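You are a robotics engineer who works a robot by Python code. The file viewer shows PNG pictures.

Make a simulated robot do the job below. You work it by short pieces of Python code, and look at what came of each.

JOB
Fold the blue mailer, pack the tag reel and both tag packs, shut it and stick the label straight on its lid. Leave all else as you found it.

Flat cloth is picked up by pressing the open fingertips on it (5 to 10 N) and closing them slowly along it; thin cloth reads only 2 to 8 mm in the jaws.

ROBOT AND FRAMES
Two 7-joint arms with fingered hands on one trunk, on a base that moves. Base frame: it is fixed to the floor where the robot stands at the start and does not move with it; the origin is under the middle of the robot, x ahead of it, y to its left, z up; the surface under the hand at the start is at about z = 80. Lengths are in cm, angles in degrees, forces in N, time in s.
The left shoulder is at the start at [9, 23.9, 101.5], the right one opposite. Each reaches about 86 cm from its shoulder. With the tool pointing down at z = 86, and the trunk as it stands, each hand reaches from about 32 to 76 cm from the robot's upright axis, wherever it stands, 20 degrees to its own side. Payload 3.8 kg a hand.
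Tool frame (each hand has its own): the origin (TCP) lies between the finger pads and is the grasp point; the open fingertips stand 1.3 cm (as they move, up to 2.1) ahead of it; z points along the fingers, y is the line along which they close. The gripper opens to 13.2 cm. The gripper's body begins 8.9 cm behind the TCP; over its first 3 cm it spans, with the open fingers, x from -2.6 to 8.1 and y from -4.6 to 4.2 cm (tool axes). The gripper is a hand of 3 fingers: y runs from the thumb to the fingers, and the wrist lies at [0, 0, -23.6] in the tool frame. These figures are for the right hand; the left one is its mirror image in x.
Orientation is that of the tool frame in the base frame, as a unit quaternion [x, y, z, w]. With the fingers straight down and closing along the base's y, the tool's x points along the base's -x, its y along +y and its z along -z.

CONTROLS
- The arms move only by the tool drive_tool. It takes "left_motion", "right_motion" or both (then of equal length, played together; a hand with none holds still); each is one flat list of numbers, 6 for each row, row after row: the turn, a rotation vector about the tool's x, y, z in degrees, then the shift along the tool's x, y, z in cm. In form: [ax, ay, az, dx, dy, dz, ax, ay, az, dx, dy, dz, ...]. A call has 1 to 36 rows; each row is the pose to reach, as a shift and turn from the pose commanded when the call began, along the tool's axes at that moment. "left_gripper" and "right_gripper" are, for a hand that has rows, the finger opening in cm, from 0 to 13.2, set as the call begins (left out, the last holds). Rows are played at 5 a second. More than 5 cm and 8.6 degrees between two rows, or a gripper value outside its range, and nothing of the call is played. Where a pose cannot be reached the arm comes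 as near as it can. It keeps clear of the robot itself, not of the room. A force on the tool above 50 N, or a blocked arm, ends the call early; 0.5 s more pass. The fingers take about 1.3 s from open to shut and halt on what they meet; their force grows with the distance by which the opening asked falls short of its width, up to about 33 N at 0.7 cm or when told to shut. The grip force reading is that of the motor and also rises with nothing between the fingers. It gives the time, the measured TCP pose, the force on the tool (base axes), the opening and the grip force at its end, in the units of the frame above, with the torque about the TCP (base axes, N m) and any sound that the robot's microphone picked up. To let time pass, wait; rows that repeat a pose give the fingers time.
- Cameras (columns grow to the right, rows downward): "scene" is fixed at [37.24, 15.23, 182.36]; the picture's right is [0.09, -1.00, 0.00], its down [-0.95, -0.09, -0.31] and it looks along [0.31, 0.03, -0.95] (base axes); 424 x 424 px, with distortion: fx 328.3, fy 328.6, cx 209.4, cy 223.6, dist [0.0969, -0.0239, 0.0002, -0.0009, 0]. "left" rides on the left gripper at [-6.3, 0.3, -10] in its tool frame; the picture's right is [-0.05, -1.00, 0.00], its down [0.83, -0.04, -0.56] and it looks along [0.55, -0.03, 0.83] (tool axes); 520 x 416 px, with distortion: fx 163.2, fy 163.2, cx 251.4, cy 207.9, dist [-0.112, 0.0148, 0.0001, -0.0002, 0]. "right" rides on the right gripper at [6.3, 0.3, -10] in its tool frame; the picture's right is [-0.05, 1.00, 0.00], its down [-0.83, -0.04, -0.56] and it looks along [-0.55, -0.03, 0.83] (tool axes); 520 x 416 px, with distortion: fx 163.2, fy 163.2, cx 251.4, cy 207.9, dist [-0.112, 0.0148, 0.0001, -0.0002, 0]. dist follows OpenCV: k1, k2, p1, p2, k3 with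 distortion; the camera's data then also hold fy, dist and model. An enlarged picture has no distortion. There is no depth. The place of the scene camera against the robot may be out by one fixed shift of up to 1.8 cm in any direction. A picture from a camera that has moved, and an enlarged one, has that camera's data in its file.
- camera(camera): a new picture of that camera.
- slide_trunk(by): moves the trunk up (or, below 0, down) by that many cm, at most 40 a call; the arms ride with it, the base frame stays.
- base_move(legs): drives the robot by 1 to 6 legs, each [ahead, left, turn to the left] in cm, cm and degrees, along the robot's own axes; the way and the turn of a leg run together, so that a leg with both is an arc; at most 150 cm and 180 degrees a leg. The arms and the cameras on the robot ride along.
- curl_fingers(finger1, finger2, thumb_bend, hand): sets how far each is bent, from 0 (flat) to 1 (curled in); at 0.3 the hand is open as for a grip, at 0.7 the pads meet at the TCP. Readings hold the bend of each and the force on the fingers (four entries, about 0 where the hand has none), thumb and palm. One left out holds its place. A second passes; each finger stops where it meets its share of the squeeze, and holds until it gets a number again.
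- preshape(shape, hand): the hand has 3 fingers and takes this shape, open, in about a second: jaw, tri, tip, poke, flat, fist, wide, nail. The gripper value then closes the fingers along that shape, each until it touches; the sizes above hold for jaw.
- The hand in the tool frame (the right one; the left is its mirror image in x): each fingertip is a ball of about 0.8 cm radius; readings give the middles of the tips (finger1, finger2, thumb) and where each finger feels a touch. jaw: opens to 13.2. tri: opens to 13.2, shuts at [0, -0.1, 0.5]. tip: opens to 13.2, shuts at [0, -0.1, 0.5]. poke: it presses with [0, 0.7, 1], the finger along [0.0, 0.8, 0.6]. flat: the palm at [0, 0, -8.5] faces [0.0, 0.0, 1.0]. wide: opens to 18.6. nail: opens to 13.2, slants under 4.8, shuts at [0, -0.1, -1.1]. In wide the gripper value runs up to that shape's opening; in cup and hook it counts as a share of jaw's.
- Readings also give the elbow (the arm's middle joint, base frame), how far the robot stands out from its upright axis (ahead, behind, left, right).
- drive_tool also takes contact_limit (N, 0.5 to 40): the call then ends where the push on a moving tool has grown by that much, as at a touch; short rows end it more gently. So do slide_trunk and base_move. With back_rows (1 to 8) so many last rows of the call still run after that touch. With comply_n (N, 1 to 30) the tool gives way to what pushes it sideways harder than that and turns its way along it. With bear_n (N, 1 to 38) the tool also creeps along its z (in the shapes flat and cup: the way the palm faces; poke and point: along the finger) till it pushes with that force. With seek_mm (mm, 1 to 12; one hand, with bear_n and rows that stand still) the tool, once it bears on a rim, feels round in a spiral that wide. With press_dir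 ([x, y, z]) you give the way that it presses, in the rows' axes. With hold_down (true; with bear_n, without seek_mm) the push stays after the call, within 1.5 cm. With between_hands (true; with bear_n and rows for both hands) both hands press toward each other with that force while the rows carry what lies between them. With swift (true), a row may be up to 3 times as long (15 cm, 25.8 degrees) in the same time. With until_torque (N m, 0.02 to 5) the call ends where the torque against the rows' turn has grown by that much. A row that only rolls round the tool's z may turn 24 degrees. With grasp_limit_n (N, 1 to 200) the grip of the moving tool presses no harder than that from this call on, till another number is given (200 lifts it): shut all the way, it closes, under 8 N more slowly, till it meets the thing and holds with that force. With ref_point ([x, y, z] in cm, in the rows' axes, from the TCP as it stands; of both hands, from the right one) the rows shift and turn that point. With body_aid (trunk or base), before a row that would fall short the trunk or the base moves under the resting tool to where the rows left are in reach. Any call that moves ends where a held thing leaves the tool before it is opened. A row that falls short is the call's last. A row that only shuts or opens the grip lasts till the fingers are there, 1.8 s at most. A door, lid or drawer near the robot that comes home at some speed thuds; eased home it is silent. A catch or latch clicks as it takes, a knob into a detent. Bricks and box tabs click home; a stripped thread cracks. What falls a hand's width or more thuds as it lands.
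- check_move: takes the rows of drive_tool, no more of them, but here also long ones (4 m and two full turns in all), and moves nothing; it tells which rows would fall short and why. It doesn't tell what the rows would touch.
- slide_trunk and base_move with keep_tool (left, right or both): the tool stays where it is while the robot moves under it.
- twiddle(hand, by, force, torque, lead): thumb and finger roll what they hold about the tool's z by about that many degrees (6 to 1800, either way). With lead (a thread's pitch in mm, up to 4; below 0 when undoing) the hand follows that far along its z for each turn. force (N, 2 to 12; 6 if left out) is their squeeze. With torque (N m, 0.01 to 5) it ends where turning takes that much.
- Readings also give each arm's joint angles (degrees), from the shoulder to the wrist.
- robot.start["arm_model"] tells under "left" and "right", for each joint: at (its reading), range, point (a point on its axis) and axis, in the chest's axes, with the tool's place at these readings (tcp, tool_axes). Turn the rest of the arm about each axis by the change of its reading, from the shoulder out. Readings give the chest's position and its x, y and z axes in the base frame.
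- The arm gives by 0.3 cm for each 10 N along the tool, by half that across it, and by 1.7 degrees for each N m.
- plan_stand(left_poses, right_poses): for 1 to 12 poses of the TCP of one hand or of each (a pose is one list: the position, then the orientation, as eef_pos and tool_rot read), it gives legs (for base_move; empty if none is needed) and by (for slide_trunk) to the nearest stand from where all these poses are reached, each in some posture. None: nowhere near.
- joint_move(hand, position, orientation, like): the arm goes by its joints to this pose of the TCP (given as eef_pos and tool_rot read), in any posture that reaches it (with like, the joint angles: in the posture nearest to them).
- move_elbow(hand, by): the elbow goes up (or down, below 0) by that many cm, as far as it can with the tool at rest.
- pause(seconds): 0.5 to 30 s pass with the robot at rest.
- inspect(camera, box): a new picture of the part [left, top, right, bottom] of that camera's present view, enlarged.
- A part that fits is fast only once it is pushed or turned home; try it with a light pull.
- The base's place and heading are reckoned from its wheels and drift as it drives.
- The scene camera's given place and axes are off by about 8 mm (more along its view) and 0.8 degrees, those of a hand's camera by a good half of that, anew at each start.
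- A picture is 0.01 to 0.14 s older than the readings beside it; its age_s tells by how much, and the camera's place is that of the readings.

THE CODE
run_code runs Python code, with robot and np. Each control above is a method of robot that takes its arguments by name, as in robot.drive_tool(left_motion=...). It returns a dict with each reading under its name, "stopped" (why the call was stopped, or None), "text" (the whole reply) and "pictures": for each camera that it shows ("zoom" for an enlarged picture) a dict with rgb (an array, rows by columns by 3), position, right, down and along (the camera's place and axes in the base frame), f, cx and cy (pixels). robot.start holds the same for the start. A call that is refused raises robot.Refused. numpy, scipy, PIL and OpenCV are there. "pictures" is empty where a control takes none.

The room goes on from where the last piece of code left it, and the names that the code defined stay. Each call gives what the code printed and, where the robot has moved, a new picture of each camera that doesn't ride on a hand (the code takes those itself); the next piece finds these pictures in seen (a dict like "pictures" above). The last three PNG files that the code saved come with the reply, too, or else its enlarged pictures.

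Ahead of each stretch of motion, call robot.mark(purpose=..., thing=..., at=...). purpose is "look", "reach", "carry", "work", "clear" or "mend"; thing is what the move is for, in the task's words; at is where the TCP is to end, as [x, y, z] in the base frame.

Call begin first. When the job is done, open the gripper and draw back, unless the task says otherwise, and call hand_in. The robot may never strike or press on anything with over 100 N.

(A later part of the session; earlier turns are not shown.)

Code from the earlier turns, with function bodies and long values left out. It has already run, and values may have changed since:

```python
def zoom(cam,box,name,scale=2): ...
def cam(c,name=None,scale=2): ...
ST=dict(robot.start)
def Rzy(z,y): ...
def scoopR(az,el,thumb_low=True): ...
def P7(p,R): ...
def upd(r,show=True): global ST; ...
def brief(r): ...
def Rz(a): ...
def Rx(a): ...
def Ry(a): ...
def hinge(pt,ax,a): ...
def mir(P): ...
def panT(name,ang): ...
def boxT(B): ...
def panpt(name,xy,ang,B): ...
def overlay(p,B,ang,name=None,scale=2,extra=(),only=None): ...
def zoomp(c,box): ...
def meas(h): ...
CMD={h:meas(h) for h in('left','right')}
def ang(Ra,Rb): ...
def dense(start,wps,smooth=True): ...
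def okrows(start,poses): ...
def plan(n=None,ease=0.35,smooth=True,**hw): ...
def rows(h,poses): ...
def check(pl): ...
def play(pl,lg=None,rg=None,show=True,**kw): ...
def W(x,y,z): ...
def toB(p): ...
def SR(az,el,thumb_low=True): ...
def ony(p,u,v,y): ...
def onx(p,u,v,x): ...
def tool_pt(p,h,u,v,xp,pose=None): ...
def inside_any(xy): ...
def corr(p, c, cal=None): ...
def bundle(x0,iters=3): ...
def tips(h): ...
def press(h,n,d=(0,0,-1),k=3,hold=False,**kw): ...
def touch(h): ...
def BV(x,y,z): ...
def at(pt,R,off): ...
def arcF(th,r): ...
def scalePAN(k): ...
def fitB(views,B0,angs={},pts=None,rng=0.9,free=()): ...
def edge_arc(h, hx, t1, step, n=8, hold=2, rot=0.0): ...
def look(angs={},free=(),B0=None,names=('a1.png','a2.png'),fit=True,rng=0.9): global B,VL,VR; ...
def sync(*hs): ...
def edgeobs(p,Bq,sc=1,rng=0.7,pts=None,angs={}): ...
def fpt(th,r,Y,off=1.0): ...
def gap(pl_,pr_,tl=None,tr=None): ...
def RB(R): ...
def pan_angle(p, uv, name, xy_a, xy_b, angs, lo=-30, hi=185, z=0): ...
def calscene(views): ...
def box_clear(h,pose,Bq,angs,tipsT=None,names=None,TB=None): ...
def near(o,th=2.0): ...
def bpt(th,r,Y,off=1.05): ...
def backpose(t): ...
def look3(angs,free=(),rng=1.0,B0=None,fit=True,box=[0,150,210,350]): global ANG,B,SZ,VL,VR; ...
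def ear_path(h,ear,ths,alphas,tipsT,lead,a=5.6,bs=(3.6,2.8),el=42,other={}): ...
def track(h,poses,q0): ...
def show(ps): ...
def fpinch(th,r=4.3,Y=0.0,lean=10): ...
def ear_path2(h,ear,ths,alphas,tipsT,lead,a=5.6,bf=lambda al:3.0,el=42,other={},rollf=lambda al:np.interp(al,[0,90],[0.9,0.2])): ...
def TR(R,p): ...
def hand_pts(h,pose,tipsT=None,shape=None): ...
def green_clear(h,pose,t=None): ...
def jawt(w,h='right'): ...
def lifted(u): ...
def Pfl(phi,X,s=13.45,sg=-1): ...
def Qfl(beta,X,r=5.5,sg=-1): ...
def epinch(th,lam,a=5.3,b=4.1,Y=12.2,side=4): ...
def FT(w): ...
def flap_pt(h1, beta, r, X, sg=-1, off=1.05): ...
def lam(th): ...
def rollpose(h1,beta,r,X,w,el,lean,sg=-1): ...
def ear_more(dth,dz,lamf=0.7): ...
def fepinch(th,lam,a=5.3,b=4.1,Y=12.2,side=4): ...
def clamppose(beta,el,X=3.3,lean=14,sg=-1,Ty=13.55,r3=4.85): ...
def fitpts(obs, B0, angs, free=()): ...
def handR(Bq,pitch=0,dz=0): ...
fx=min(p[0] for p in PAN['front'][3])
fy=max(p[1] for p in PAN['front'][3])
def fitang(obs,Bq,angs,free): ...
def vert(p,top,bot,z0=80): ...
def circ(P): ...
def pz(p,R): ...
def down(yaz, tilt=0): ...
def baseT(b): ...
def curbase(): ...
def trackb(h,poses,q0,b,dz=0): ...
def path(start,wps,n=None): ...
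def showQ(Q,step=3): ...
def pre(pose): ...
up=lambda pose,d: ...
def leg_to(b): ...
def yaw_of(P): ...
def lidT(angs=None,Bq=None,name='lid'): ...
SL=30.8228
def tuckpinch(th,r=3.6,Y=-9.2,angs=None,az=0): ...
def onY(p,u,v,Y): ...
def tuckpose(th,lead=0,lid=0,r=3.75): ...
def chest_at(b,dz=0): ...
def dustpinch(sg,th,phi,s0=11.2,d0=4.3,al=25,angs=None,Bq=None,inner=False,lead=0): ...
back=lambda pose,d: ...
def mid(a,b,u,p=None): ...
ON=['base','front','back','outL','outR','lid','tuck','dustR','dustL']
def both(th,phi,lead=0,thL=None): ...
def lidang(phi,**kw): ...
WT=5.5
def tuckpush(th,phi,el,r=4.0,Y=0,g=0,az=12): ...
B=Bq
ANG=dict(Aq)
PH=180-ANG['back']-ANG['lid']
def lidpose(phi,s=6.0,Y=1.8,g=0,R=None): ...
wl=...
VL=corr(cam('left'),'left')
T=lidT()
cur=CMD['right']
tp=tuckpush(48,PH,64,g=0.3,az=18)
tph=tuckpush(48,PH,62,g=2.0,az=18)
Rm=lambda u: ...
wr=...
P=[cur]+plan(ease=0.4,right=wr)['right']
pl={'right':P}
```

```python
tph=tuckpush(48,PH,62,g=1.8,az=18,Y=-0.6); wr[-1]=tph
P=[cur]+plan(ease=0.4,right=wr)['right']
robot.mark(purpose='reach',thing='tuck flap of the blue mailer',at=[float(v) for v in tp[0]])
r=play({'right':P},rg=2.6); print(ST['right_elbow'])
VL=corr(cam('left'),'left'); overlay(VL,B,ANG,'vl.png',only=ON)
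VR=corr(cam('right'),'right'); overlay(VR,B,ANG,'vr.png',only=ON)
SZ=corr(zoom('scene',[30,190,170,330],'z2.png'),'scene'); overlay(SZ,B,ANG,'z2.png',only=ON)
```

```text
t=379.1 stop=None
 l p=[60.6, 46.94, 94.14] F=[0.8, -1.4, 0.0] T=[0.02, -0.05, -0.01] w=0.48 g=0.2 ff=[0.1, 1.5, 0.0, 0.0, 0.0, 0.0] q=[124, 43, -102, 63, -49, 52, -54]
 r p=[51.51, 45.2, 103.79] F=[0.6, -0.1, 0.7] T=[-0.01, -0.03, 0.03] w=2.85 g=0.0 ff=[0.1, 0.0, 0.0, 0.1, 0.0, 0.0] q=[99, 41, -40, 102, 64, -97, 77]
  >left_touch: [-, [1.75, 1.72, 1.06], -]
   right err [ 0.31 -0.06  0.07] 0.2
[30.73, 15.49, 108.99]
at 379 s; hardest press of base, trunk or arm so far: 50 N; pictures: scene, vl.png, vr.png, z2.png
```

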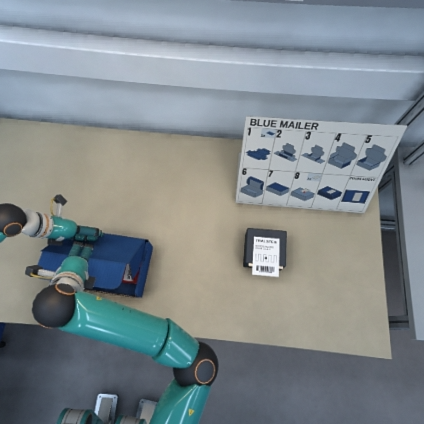

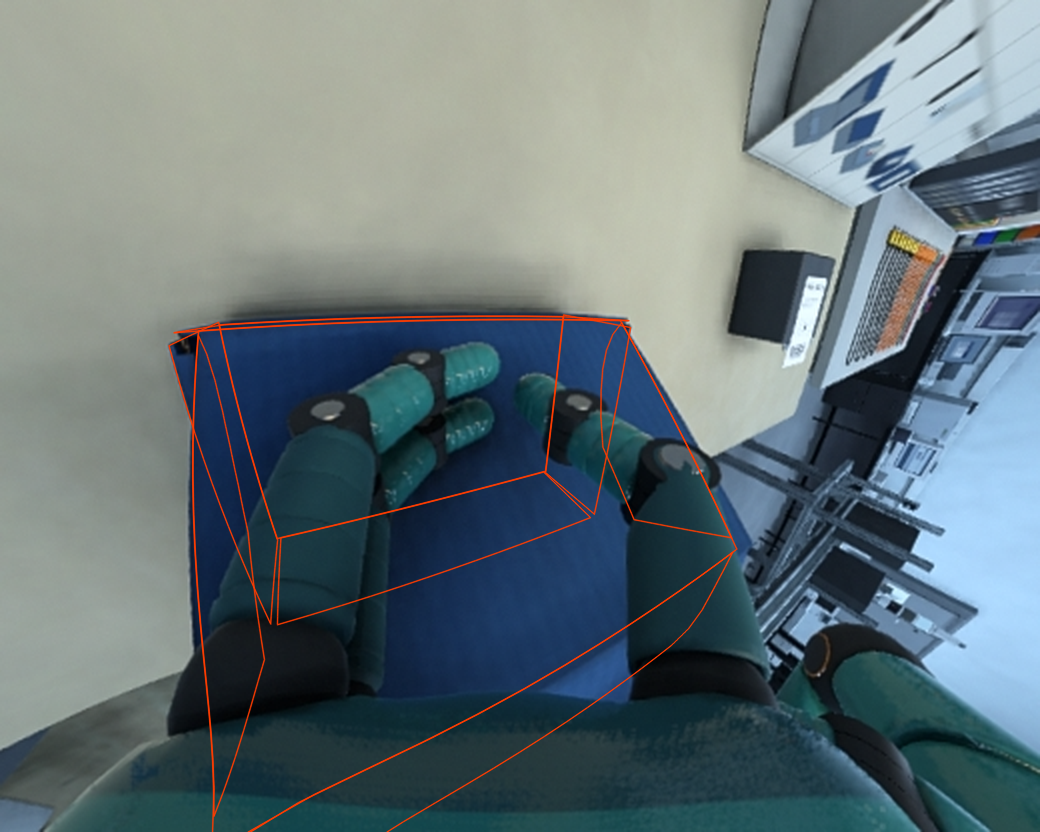

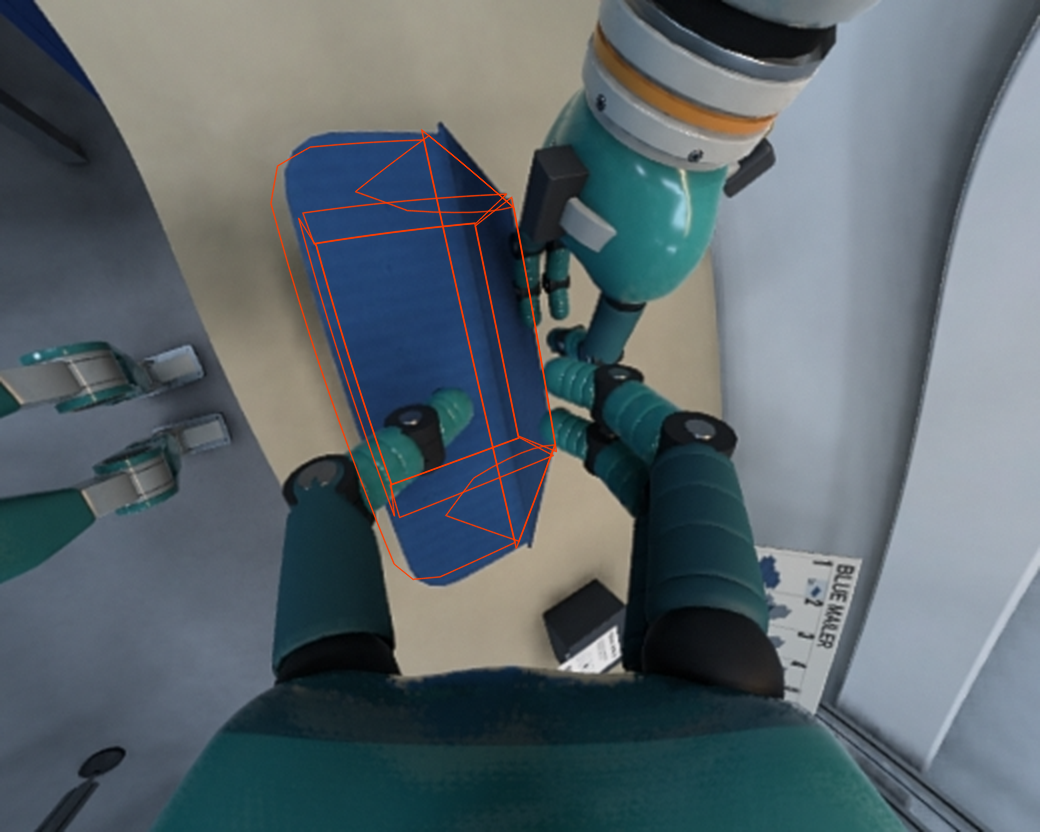

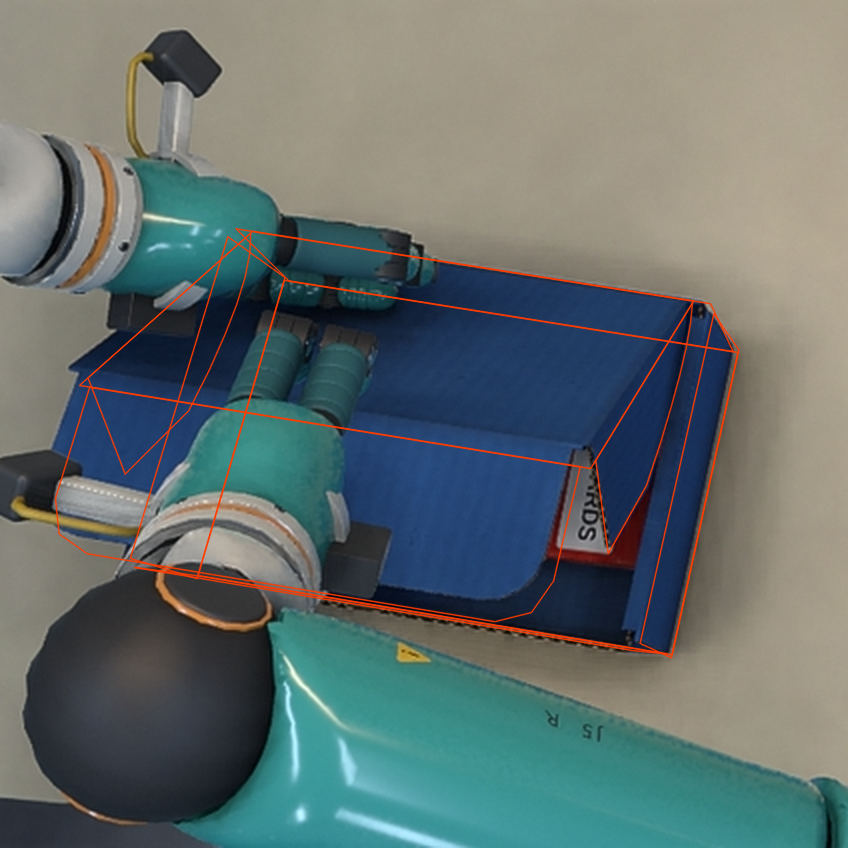

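```python
sync('right'); GL=-0.27
print(toB(lidpose(50.5,g=GL)[0]),toB(CMD['left'][0]))
rq=[(47,50.5,62,4.6,1.2),(47,50.5,62,4.6,0.3),(53,50.3,61.5,4.55,0),(61,49.8,60.5,4.45,0),(69,49,59,4.4,0),(77,48,57.5,4.3,0),(85,46.7,56,4.2,0),(92,45,54.5,4.1,0),(97,43,53,4.05,0),(101,41,52,4.0,0)]
PR=[tuckpush(t,p,e,r_,-0.6,g,18) for t,p,e,r_,g in rq]; PL=[lidpose(p,g=GL) for t,p,e,r_,g in rq]
pl={'left':PL,'right':PR}; print(okrows(CMD['left'],PL),okrows(CMD['right'],PR)); check(pl)
print([gap(a,b,None,jawt(WT))[0] for a,b in zip(PL,PR)])
robot.mark(purpose='work',thing='tuck flap of the blue mailer',at=[float(v) for v in PR[-1][0]])
r=play(pl,rg=WT); print(ST['right_elbow'],ST['right_fingertips'])
ANG=lidang(41,tuck=101,dustL=88,dustR=88)
VL=corr(cam('left'),'left'); overlay(VL,B,ANG,'vl.png',only=ON)
VR=corr(cam('right'),'right'); overlay(VR,B,ANG,'vr.png',only=ON)
SZ=corr(zoom('scene',[30,190,170,330],'z2.png'),'scene'); overlay(SZ,B,ANG,'z2.png',only=ON)
```

```text
[ 6.27  1.12 13.73] [ 6.23  1.12 13.75]
True True
check: 10 rows; every row is in reach
left fingertips at the last pose, as now bent (base frame): [[61.2, 47.6, 92.7], [58.8, 47.6, 92.2], [59.9, 45.7, 93.6]]
right fingertips at the last pose, as now bent (base frame): [[52.7, 46.0, 98.5], [52.5, 43.7, 97.7], [49.1, 45.9, 95.6]]
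[2.5, 2.5, 2.6, 2.8, 2.9, 2.8, 2.7, 2.6, 2.7, 2.7]
t=381.6 stop=None
 l p=[59.92, 47.0, 93.44] F=[0.4, 0.8, 1.0] T=[0.02, -0.01, 0.0] w=0.47 g=0.0 ff=[0.0, 1.4, 0.0, 0.0, 0.0, 0.0] q=[124, 44, -103, 66, -50, 50, -52]
 r p=[50.52, 45.26, 97.28] F=[-2.8, -0.3, 1.9] T=[0.04, 0.15, 0.03] w=5.6 g=0.0 ff=[0.0, 0.0, 0.1, 0.0, 4.3, 0.0] q=[90, 42, -46, 114, 48, -91, 85]
  >left_touch: [-, [1.61, 1.72, 0.98], -]
  >right_touch: [-, -, [-0.49, -4.19, 1.41]]
   left err [0.13 0.   0.08] 0.1
   right err [-0.32  0.13 -0.02] 0.5
[29.24, 13.7, 103.91] [[1.22, 3.41, 0.56], [-1.19, 3.51, 0.48], [-0.01, -3.79, 0.37]]
at 382 s; hardest press of base, trunk or arm so far: 50 N; pictures: scene, vl.png, vr.png, z2.png
```

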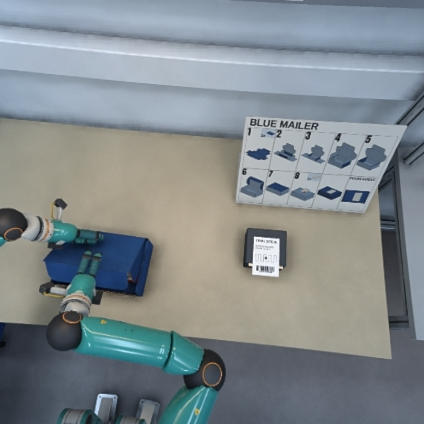

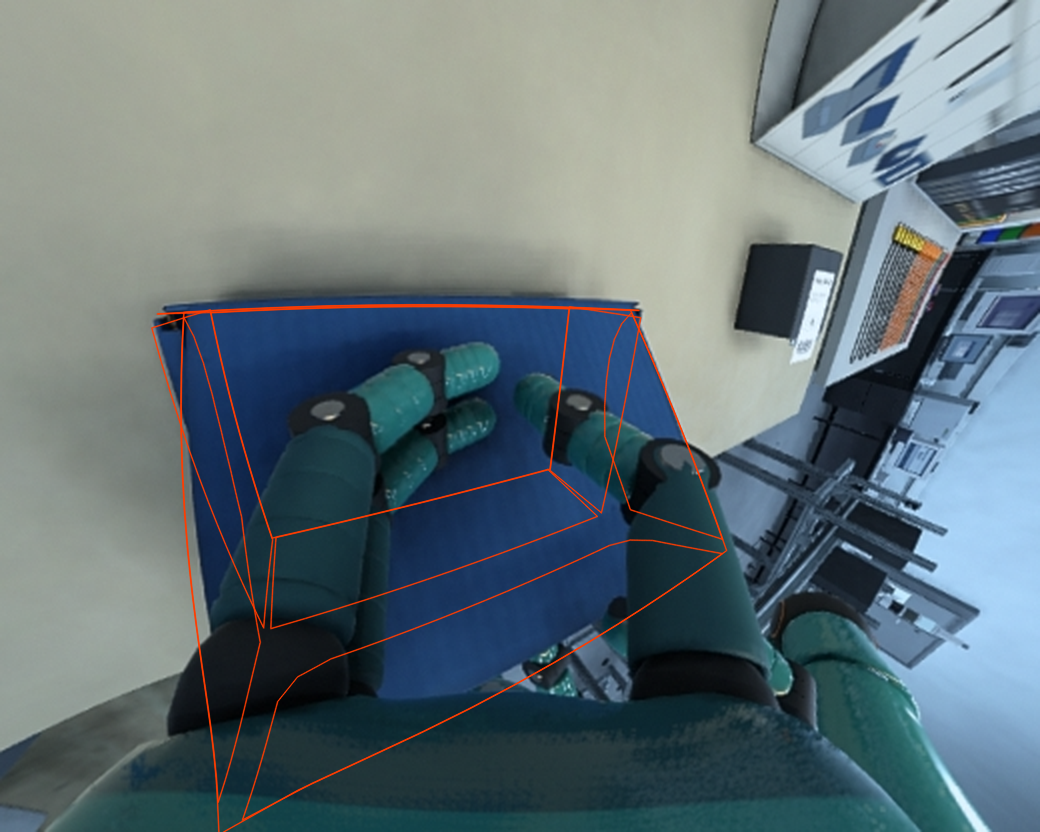

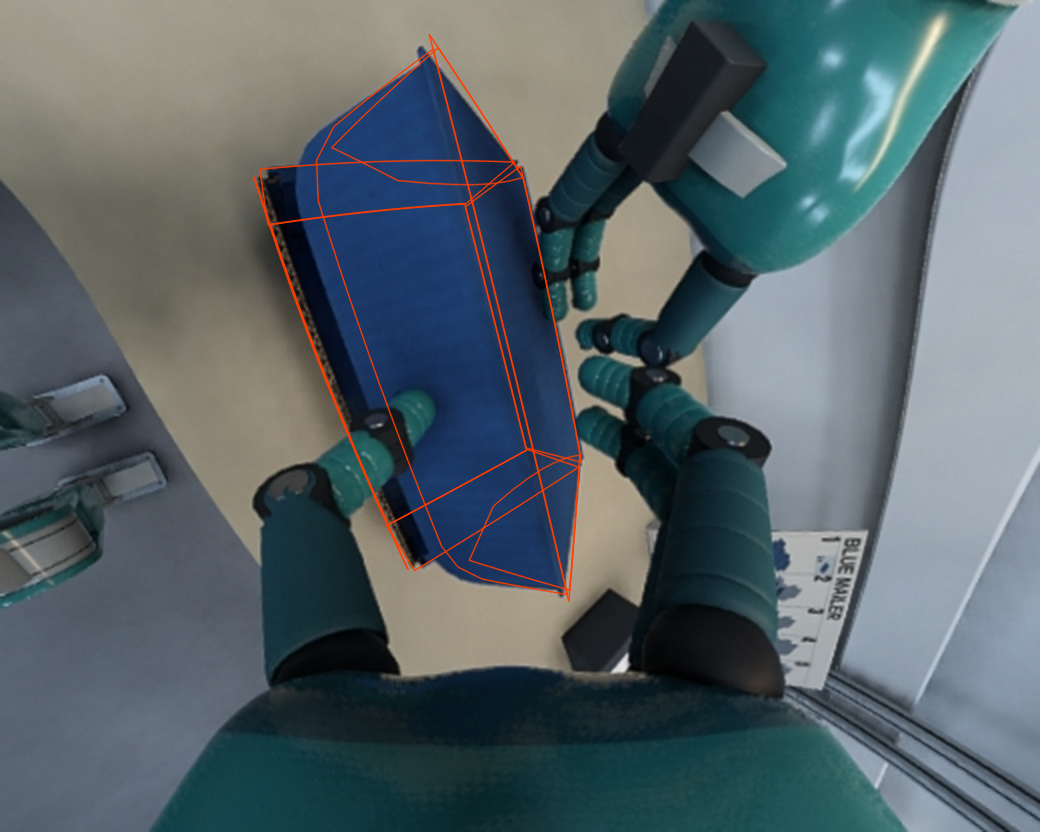

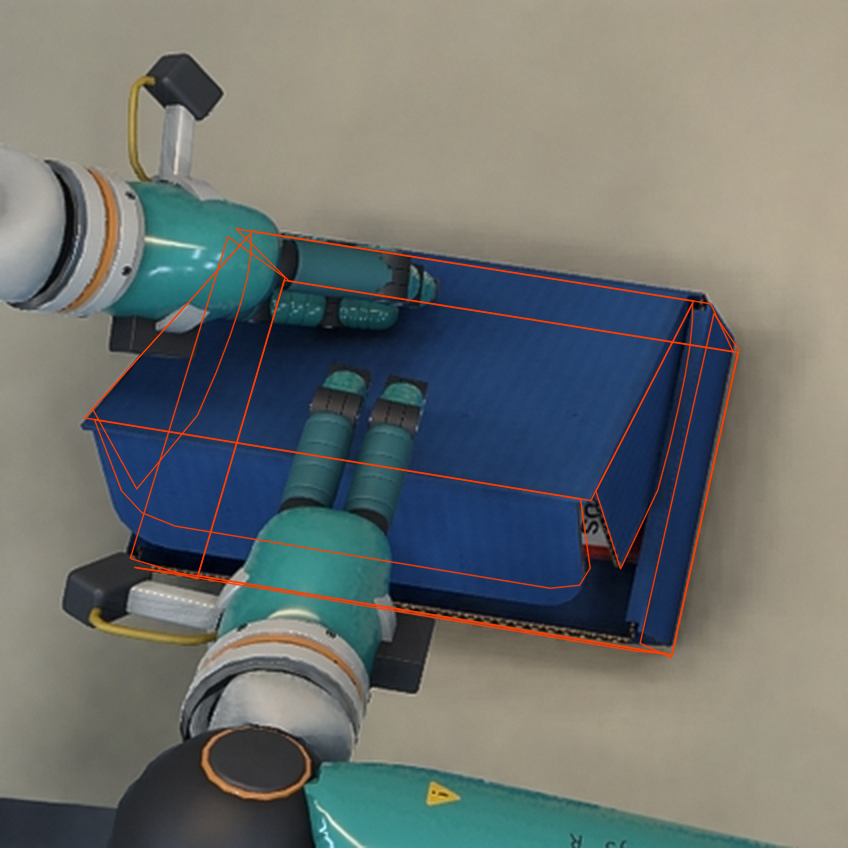

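```python
ZR=corr(zoom('right',[115,10,305,310],'z1.png'),'right')
ob=[(VR,421,48,'lid',(30.82,11.19,-0.1)),(VR,563,596,'lid',(30.82,-11.19,-0.1)),(VR,264,172,'front',(fx,fy)),(VR,420,567,'front',(fx,-fy)),(VR,298,190,'tuck',(37.65,8.73,-0.1)),
(SZ,83,425,'lid',(30.82,11.19,-0.1)),(SZ,592,501,'lid',(30.82,-11.19,-0.1)),(SZ,545,605,'tuck',(37.65,-8.73,-0.1)),(SZ,165,545,'tuck',(37.65,8.73,-0.1)),(SZ,706,294,'back',(15.41,-12.05)),(SZ,672,645,'outR',(-8.03,-12.3,-0.1))]
Bq,Aq=fitpts(ob,B,ANG,('lid','tuck','back','front'))
overlay(VR,Bq,Aq,'vr.png',only=ON); overlay(SZ,Bq,Aq,'z2.png',only=ON)
p,R=meas('right'); th=p+R@np.array(ST['right_fingertips'][2]); print('thumb in tuck',(np.linalg.inv(lidT(Aq,Bq,'tuck'))@np.r_[th,1])[:3]-[SL,0,0])
p,R=meas('left'); th=p+R@np.array(ST['left_fingertips'][1]); print('finger in lid',(np.linalg.inv(lidT(Aq,Bq,'lid'))@np.r_[th,1])[:3]-[15.41,0,0], 'phi',180-Aq['back']-Aq['lid'])
```

```text
ptfit [54.72 46.36 80.25 -3.74] {'lid': 54.1, 'tuck': 92.5, 'back': 87.0, 'front': 87.5} [0.22 0.07 0.07 0.39 0.47 0.15 0.09 0.07 0.07 0.1  0.1 ]
thumb in tuck [ 3.99 -0.55 -0.98]
finger in lid [ 6.06  1.56 -0.87] phi 38.8219594646099
at 382 s; hardest press of base, trunk or arm so far: 50 N; pictures: z1.png, vr.png, z2.png
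```

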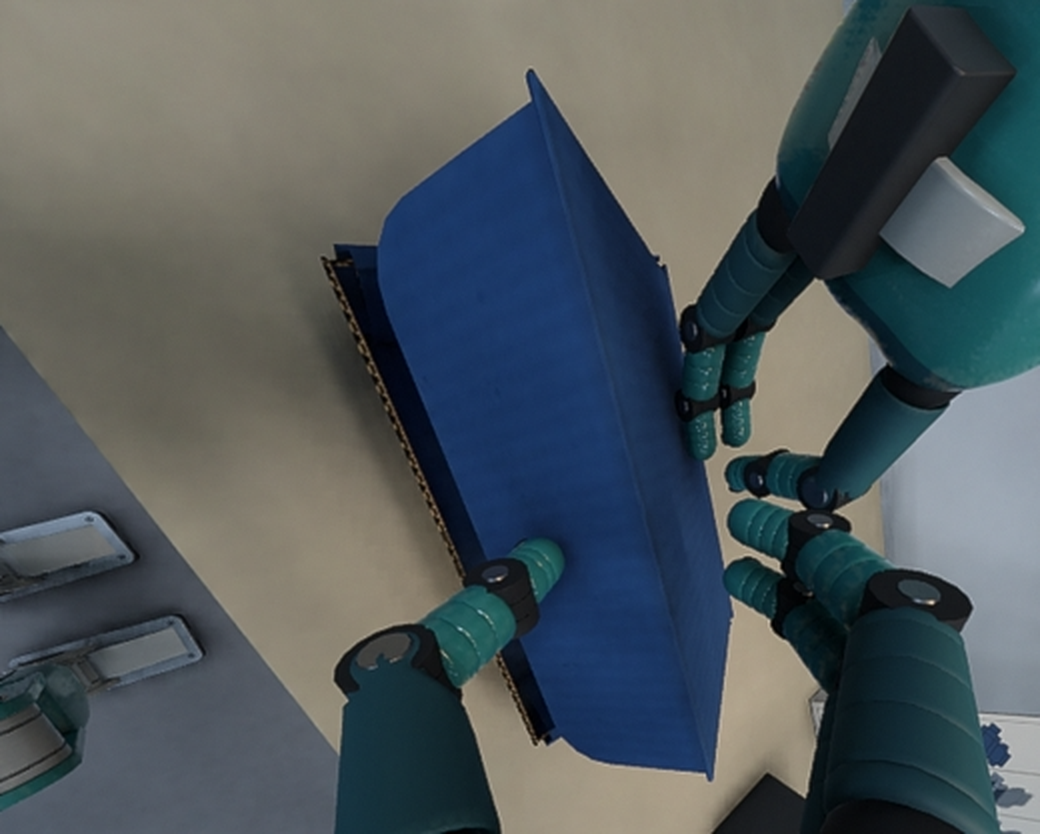

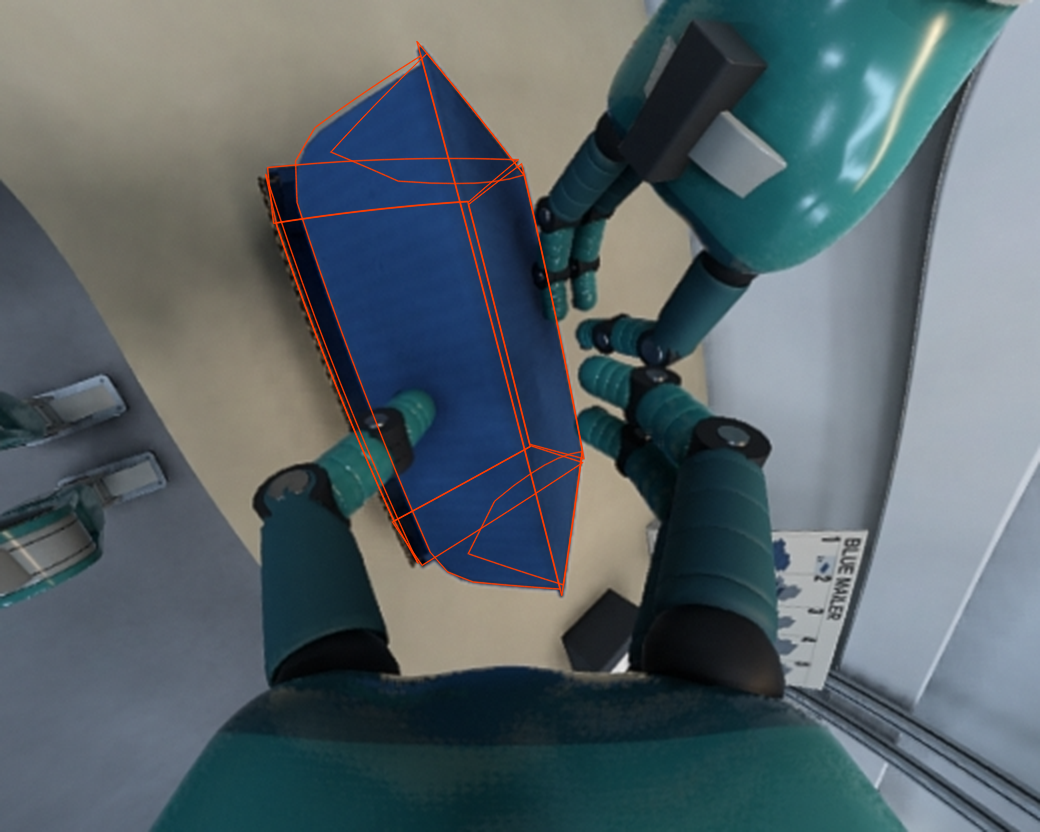

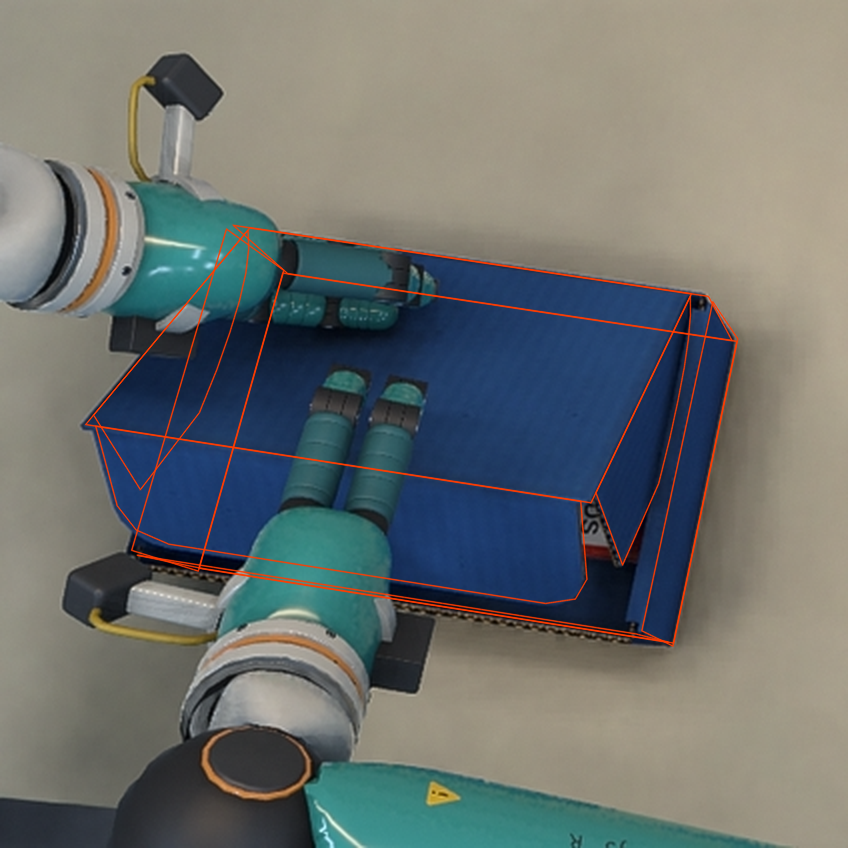

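```python
B=np.array([54.65,46.36,80.25,-3.8]); ANG=dict(Aq,back=86.5,front=86.5); sync()
RLtop=meas('left')[1]; GL=-0.12
def lidpose(phi,s=6.05,Y=1.56,g=0,R=None):
    T=lidT(lidang(phi)); c=(T@np.array([15.4114+s,Y,-(0.93+g),1.]))[:3]; return at(c,RLtop if R is None else R,[1.15,1.07,0.49])
rq=[(95,37,51,3.95,0),(98,35,50,3.9,0),(100.5,32.5,49,3.85,0),(102,30,48,3.8,0)]
PR=[tuckpush(t,p,e,r_,-0.55,g,18) for t,p,e,r_,g in rq]; PL=[lidpose(p,g=GL) for t,p,e,r_,g in rq]
print(toB(CMD['right'][0]),[toB(x[0]) for x in PR]); print(toB(CMD['left'][0]),[toB(x[0]) for x in PL])
pl={'left':PL,'right':PR}
robot.mark(purpose='work',thing='lid and tuck flap of the blue mailer',at=[float(v) for v in tuckpush(100,19,45,3.6,-0.55,0,18)[0]])
r=play(pl); print(ST['right_elbow'],ST['right_fingertips'])
ANG=lidang(30,tuck=102)
VR=corr(cam('right'),'right'); overlay(VR,B,ANG,'vr.png',only=ON)
SZ=corr(zoom('scene',[30,190,170,330],'z2.png'),'scene'); overlay(SZ,B,ANG,'z2.png',only=ON)
ZR=corr(zoom('right',[115,10,305,310],'z1.png'),'right')
```

```text
[-4.05 -1.37 17.03] [array([-4.26, -1.36, 16.41]), array([-4.34, -1.37, 15.83]), array([-4.47, -1.38, 15.14]), array([-4.62, -1.4 , 14.5 ])]
[ 5.22  0.99 13.19] [array([ 5.03,  0.94, 12.92]), array([ 4.88,  0.94, 12.77]), array([ 4.71,  0.94, 12.57]), array([ 4.54,  0.94, 12.36])]
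t=383.0 stop=None
 l p=[59.29, 47.09, 92.56] F=[3.1, 0.0, 1.7] T=[0.03, 0.0, -0.05] w=0.46 g=0.1 ff=[0.0, 3.1, 0.0, 0.0, 0.0, 0.0] q=[124, 45, -104, 69, -51, 48, -51]
 r p=[49.86, 45.41, 94.73] F=[-3.8, 1.2, 2.2] T=[0.04, 0.16, -0.01] w=5.45 g=0.0 ff=[0.1, 0.1, 0.1, 0.0, 4.9, 0.0] q=[87, 42, -51, 118, 39, -90, 89]
  >left_touch: [-, [1.56, 1.53, 1.03], -]
  >right_touch: [-, -, [-0.11, -3.4, 1.03]]
   left err [ 0.05  0.09 -0.05] 0.2
   right err [-0.09  0.14 -0.02] 0.3
[28.9, 13.04, 102.82] [[1.22, 3.41, 0.56], [-1.19, 3.51, 0.48], [0.03, -3.73, 0.43]]
at 383 s; hardest press of base, trunk or arm so far: 50 N; pictures: scene, vr.png, z2.png, z1.png
```

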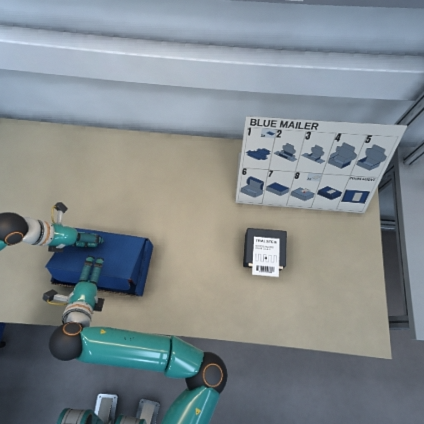

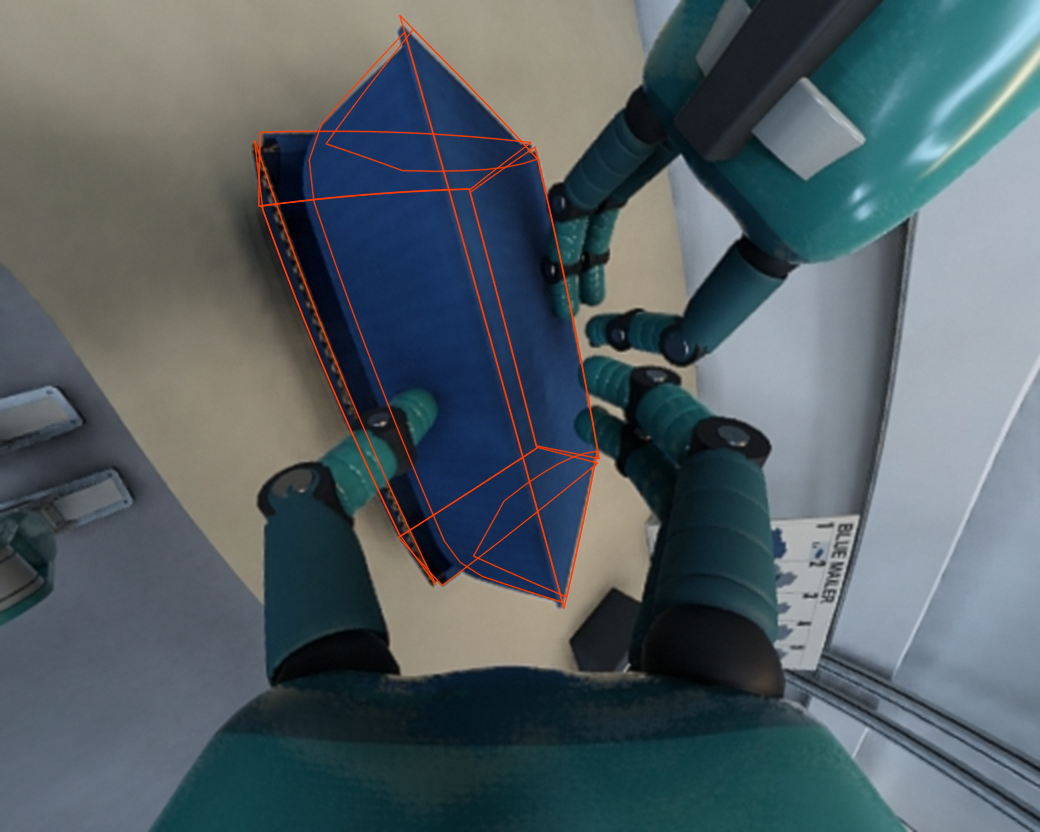

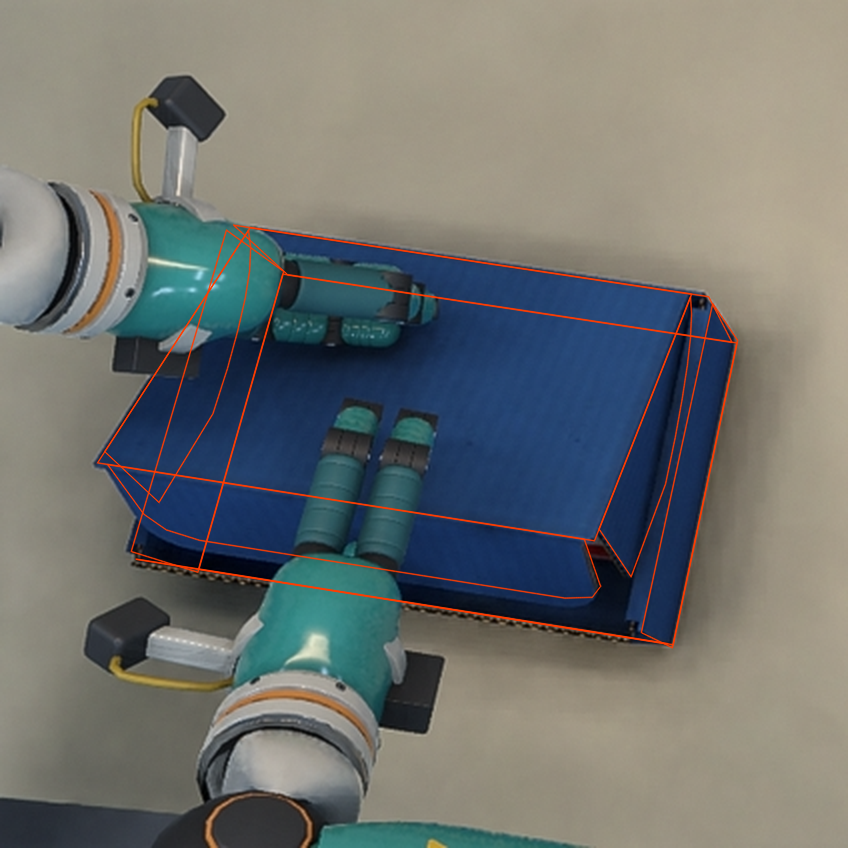

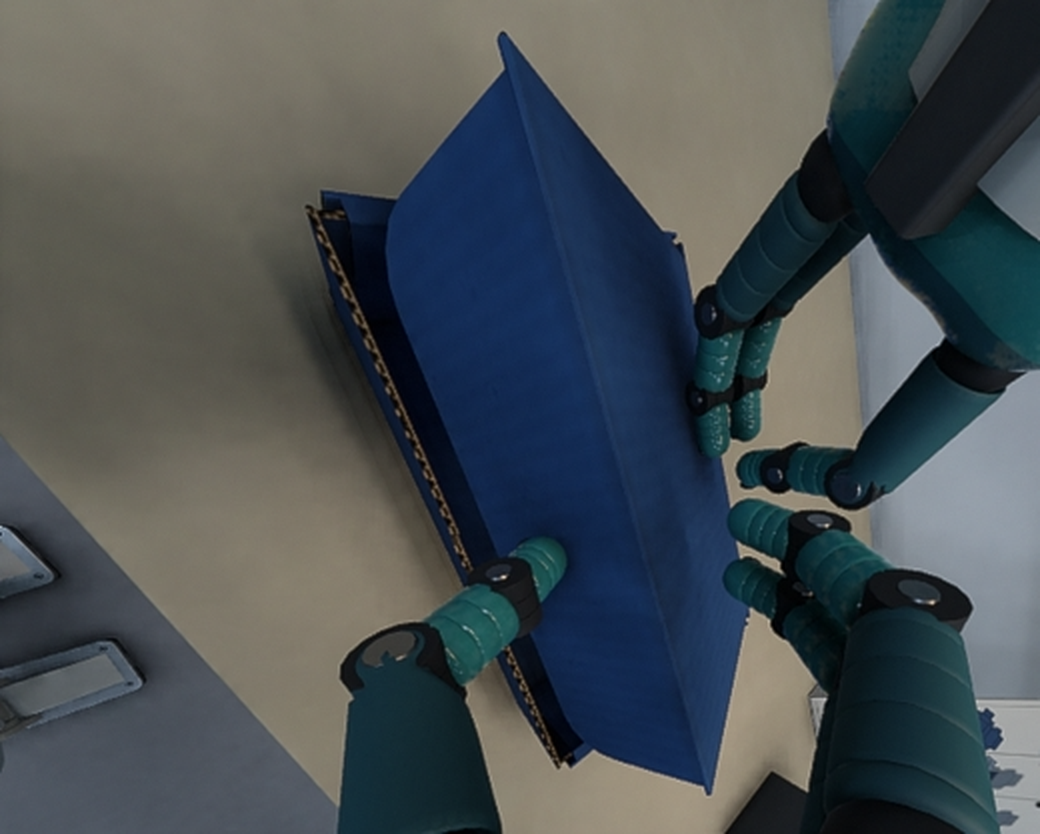

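```python
rq=[(102.5,27,47,3.75,0),(102.5,24,46,3.7,0),(102,21,45,3.65,0),(100.5,18.5,45,3.6,0)]
PR=[tuckpush(t,p,e,r_,-0.55,g,18) for t,p,e,r_,g in rq]; PL=[lidpose(p,g=GL) for t,p,e,r_,g in rq]
print(near(box_clear('right',PR[-1],B,lidang(18.5,tuck=99)),1.5))
r=play({'left':PL,'right':PR}); print(ST['right_elbow'],ST['right_fingertips'])
ANG=lidang(18.5,tuck=99)
VR=corr(cam('right'),'right'); overlay(VR,B,ANG,'vr.png',only=ON)
SZ=corr(zoom('scene',[30,190,170,330],'z2.png'),'scene')
ZR=corr(zoom('right',[115,10,305,310],'z1.png'),'right')
```

```text
{'front': (0.6, 24), 'lid': (0.9, 12), 'tuck': (-0.3, 24)}
t=384.1 stop=None
 l p=[58.54, 47.02, 91.75] F=[1.7, -1.1, 3.1] T=[-0.01, -0.01, -0.01] w=0.47 g=0.0 ff=[0.0, 3.8, 0.0, 0.0, 0.0, 0.0] q=[123, 45, -104, 71, -52, 46, -50]
 r p=[49.24, 45.32, 91.81] F=[-4.7, -0.6, 0.2] T=[0.0, 0.12, 0.05] w=5.49 g=0.0 ff=[0.0, 0.0, 0.0, 0.1, 4.6, 0.0] q=[83, 42, -54, 121, 31, -89, 91]
  >left_touch: [-, [1.63, 1.65, 1.03], -]
  >right_touch: [-, -, [0.04, -3.37, 0.98]]
   left err [-0.06 -0.02  0.18] 0.3
   right err [ 0.07  0.03 -0.13] 0.5
[27.66, 12.72, 100.18] [[1.22, 3.41, 0.56], [-1.19, 3.51, 0.48], [0.05, -3.7, 0.4]]
at 384 s; hardest press of base, trunk or arm so far: 50 N; pictures: scene, vr.png, z2.png, z1.png
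```

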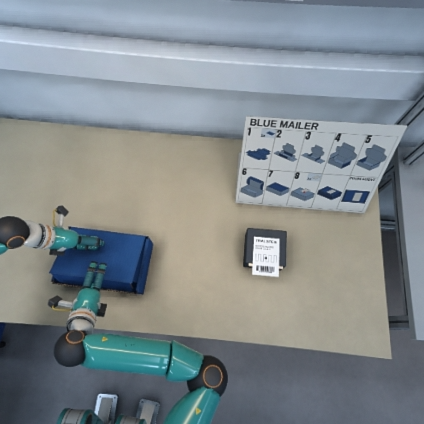

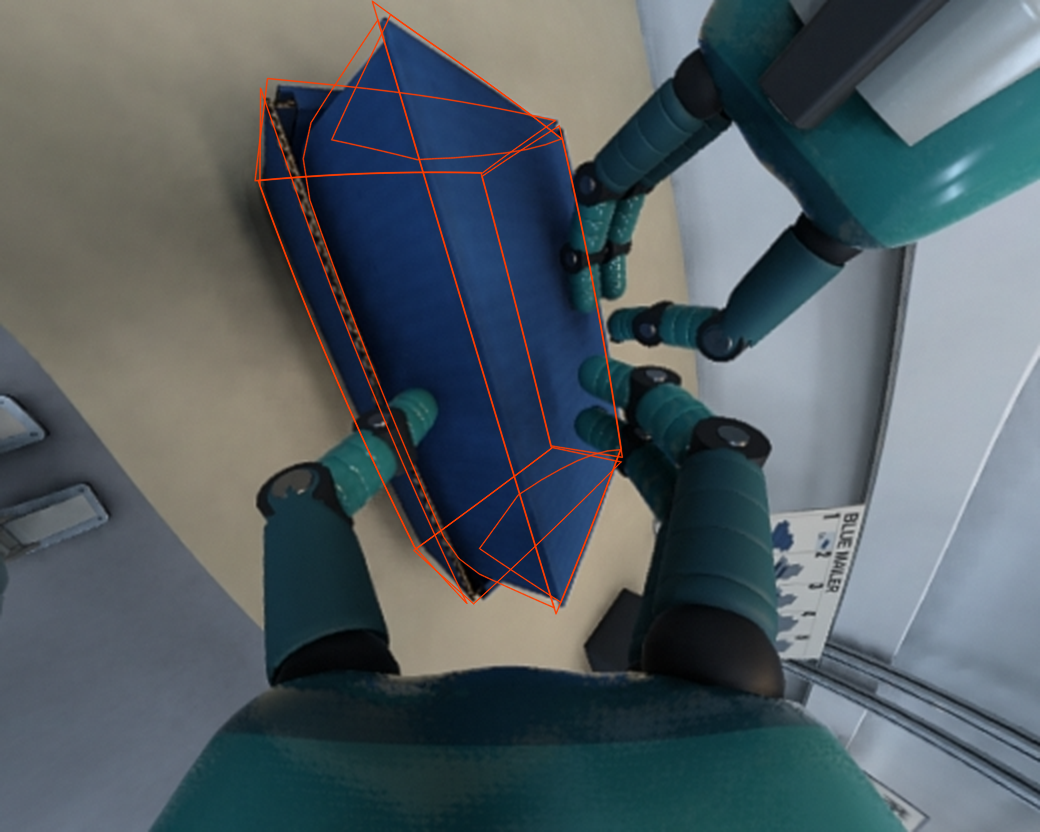

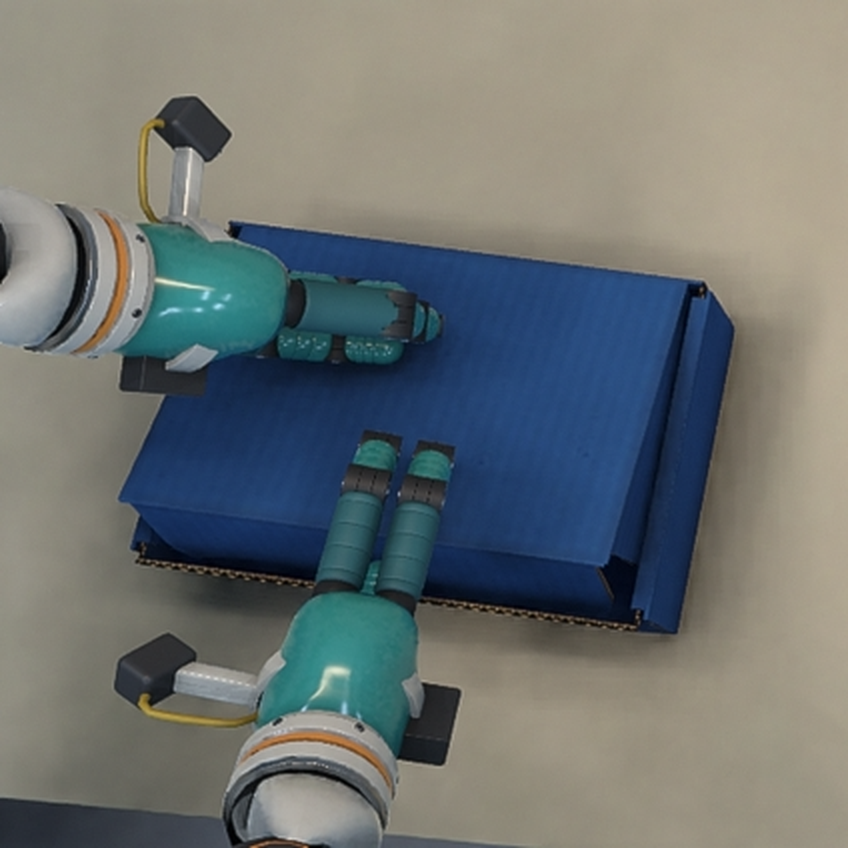

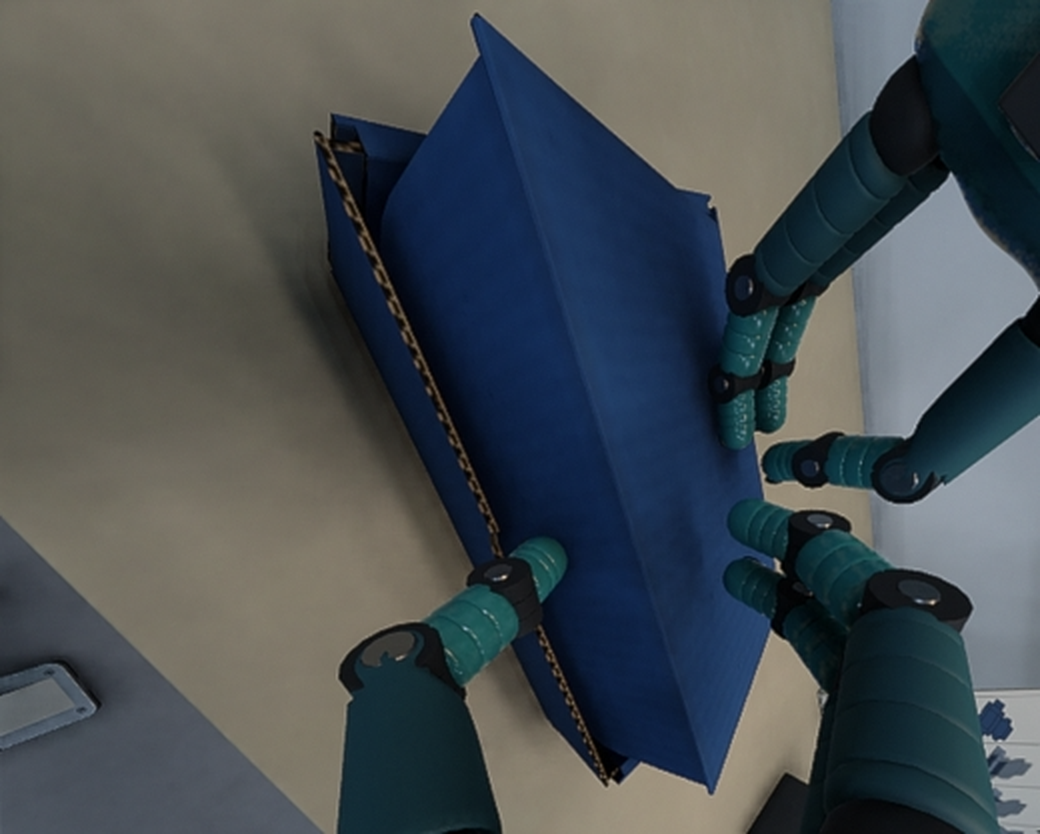

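```python
B=B+np.array([0.5,0,0,0]); cur=CMD['right']; curL=CMD['left']
PR=[(cur[0]+BV(-0.9,0,0.25),cur[1]),(cur[0]+BV(-2.2,0,0.9),cur[1]),(cur[0]+BV(-3.3,0,1.5),cur[1])]+[(cur[0]+BV(-3.8,0,1.8),cur[1])]*4
d=lambda p:(curL[0]+lidpose(p,6.55,g=GL)[0]-lidpose(18.5,6.55,g=GL)[0],curL[1])
PL=[d(18),d(16.5),d(14),d(11),d(8),d(5),d(3)]
robot.mark(purpose='work',thing='lid of the blue mailer',at=[float(v) for v in d(0)[0]])
r=play({'left':PL,'right':PR}); print(tips('left'))
ANG=lidang(3,tuck=90)
VR=corr(cam('right'),'right'); overlay(VR,B,ANG,'vr.png',only=ON)
SZ=corr(zoom('scene',[30,190,170,330],'z2.png'),'scene')
```

```text
t=385.8 stop=None
 l p=[58.17, 46.93, 90.09] F=[2.4, -1.5, 4.2] T=[0.01, 0.03, 0.01] w=0.46 g=0.1 ff=[0.1, 5.1, 0.0, 0.0, 0.1, 0.0] q=[122, 45, -105, 73, -53, 44, -49]
 r p=[45.68, 45.44, 93.68] F=[0.9, 0.1, -0.3] T=[-0.03, 0.01, -0.01] w=5.5 g=0.1 ff=[0.0, 0.1, 0.1, 0.0, 0.1, 0.1] q=[84, 42, -53, 128, 32, -96, 95]
  >left_touch: [-, [1.55, 1.26, 1.36], -]
   left err [ 0.12 -0.15  0.21] 0.2
   right err [ 0.3  -0.1  -0.06] 0.6
[[ 4.31  1.51  9.17]
 [ 1.83  1.43  8.66]
 [ 3.06 -0.44 10.  ]]
at 386 s; hardest press of base, trunk or arm so far: 50 N; pictures: scene, vr.png, z2.png
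```

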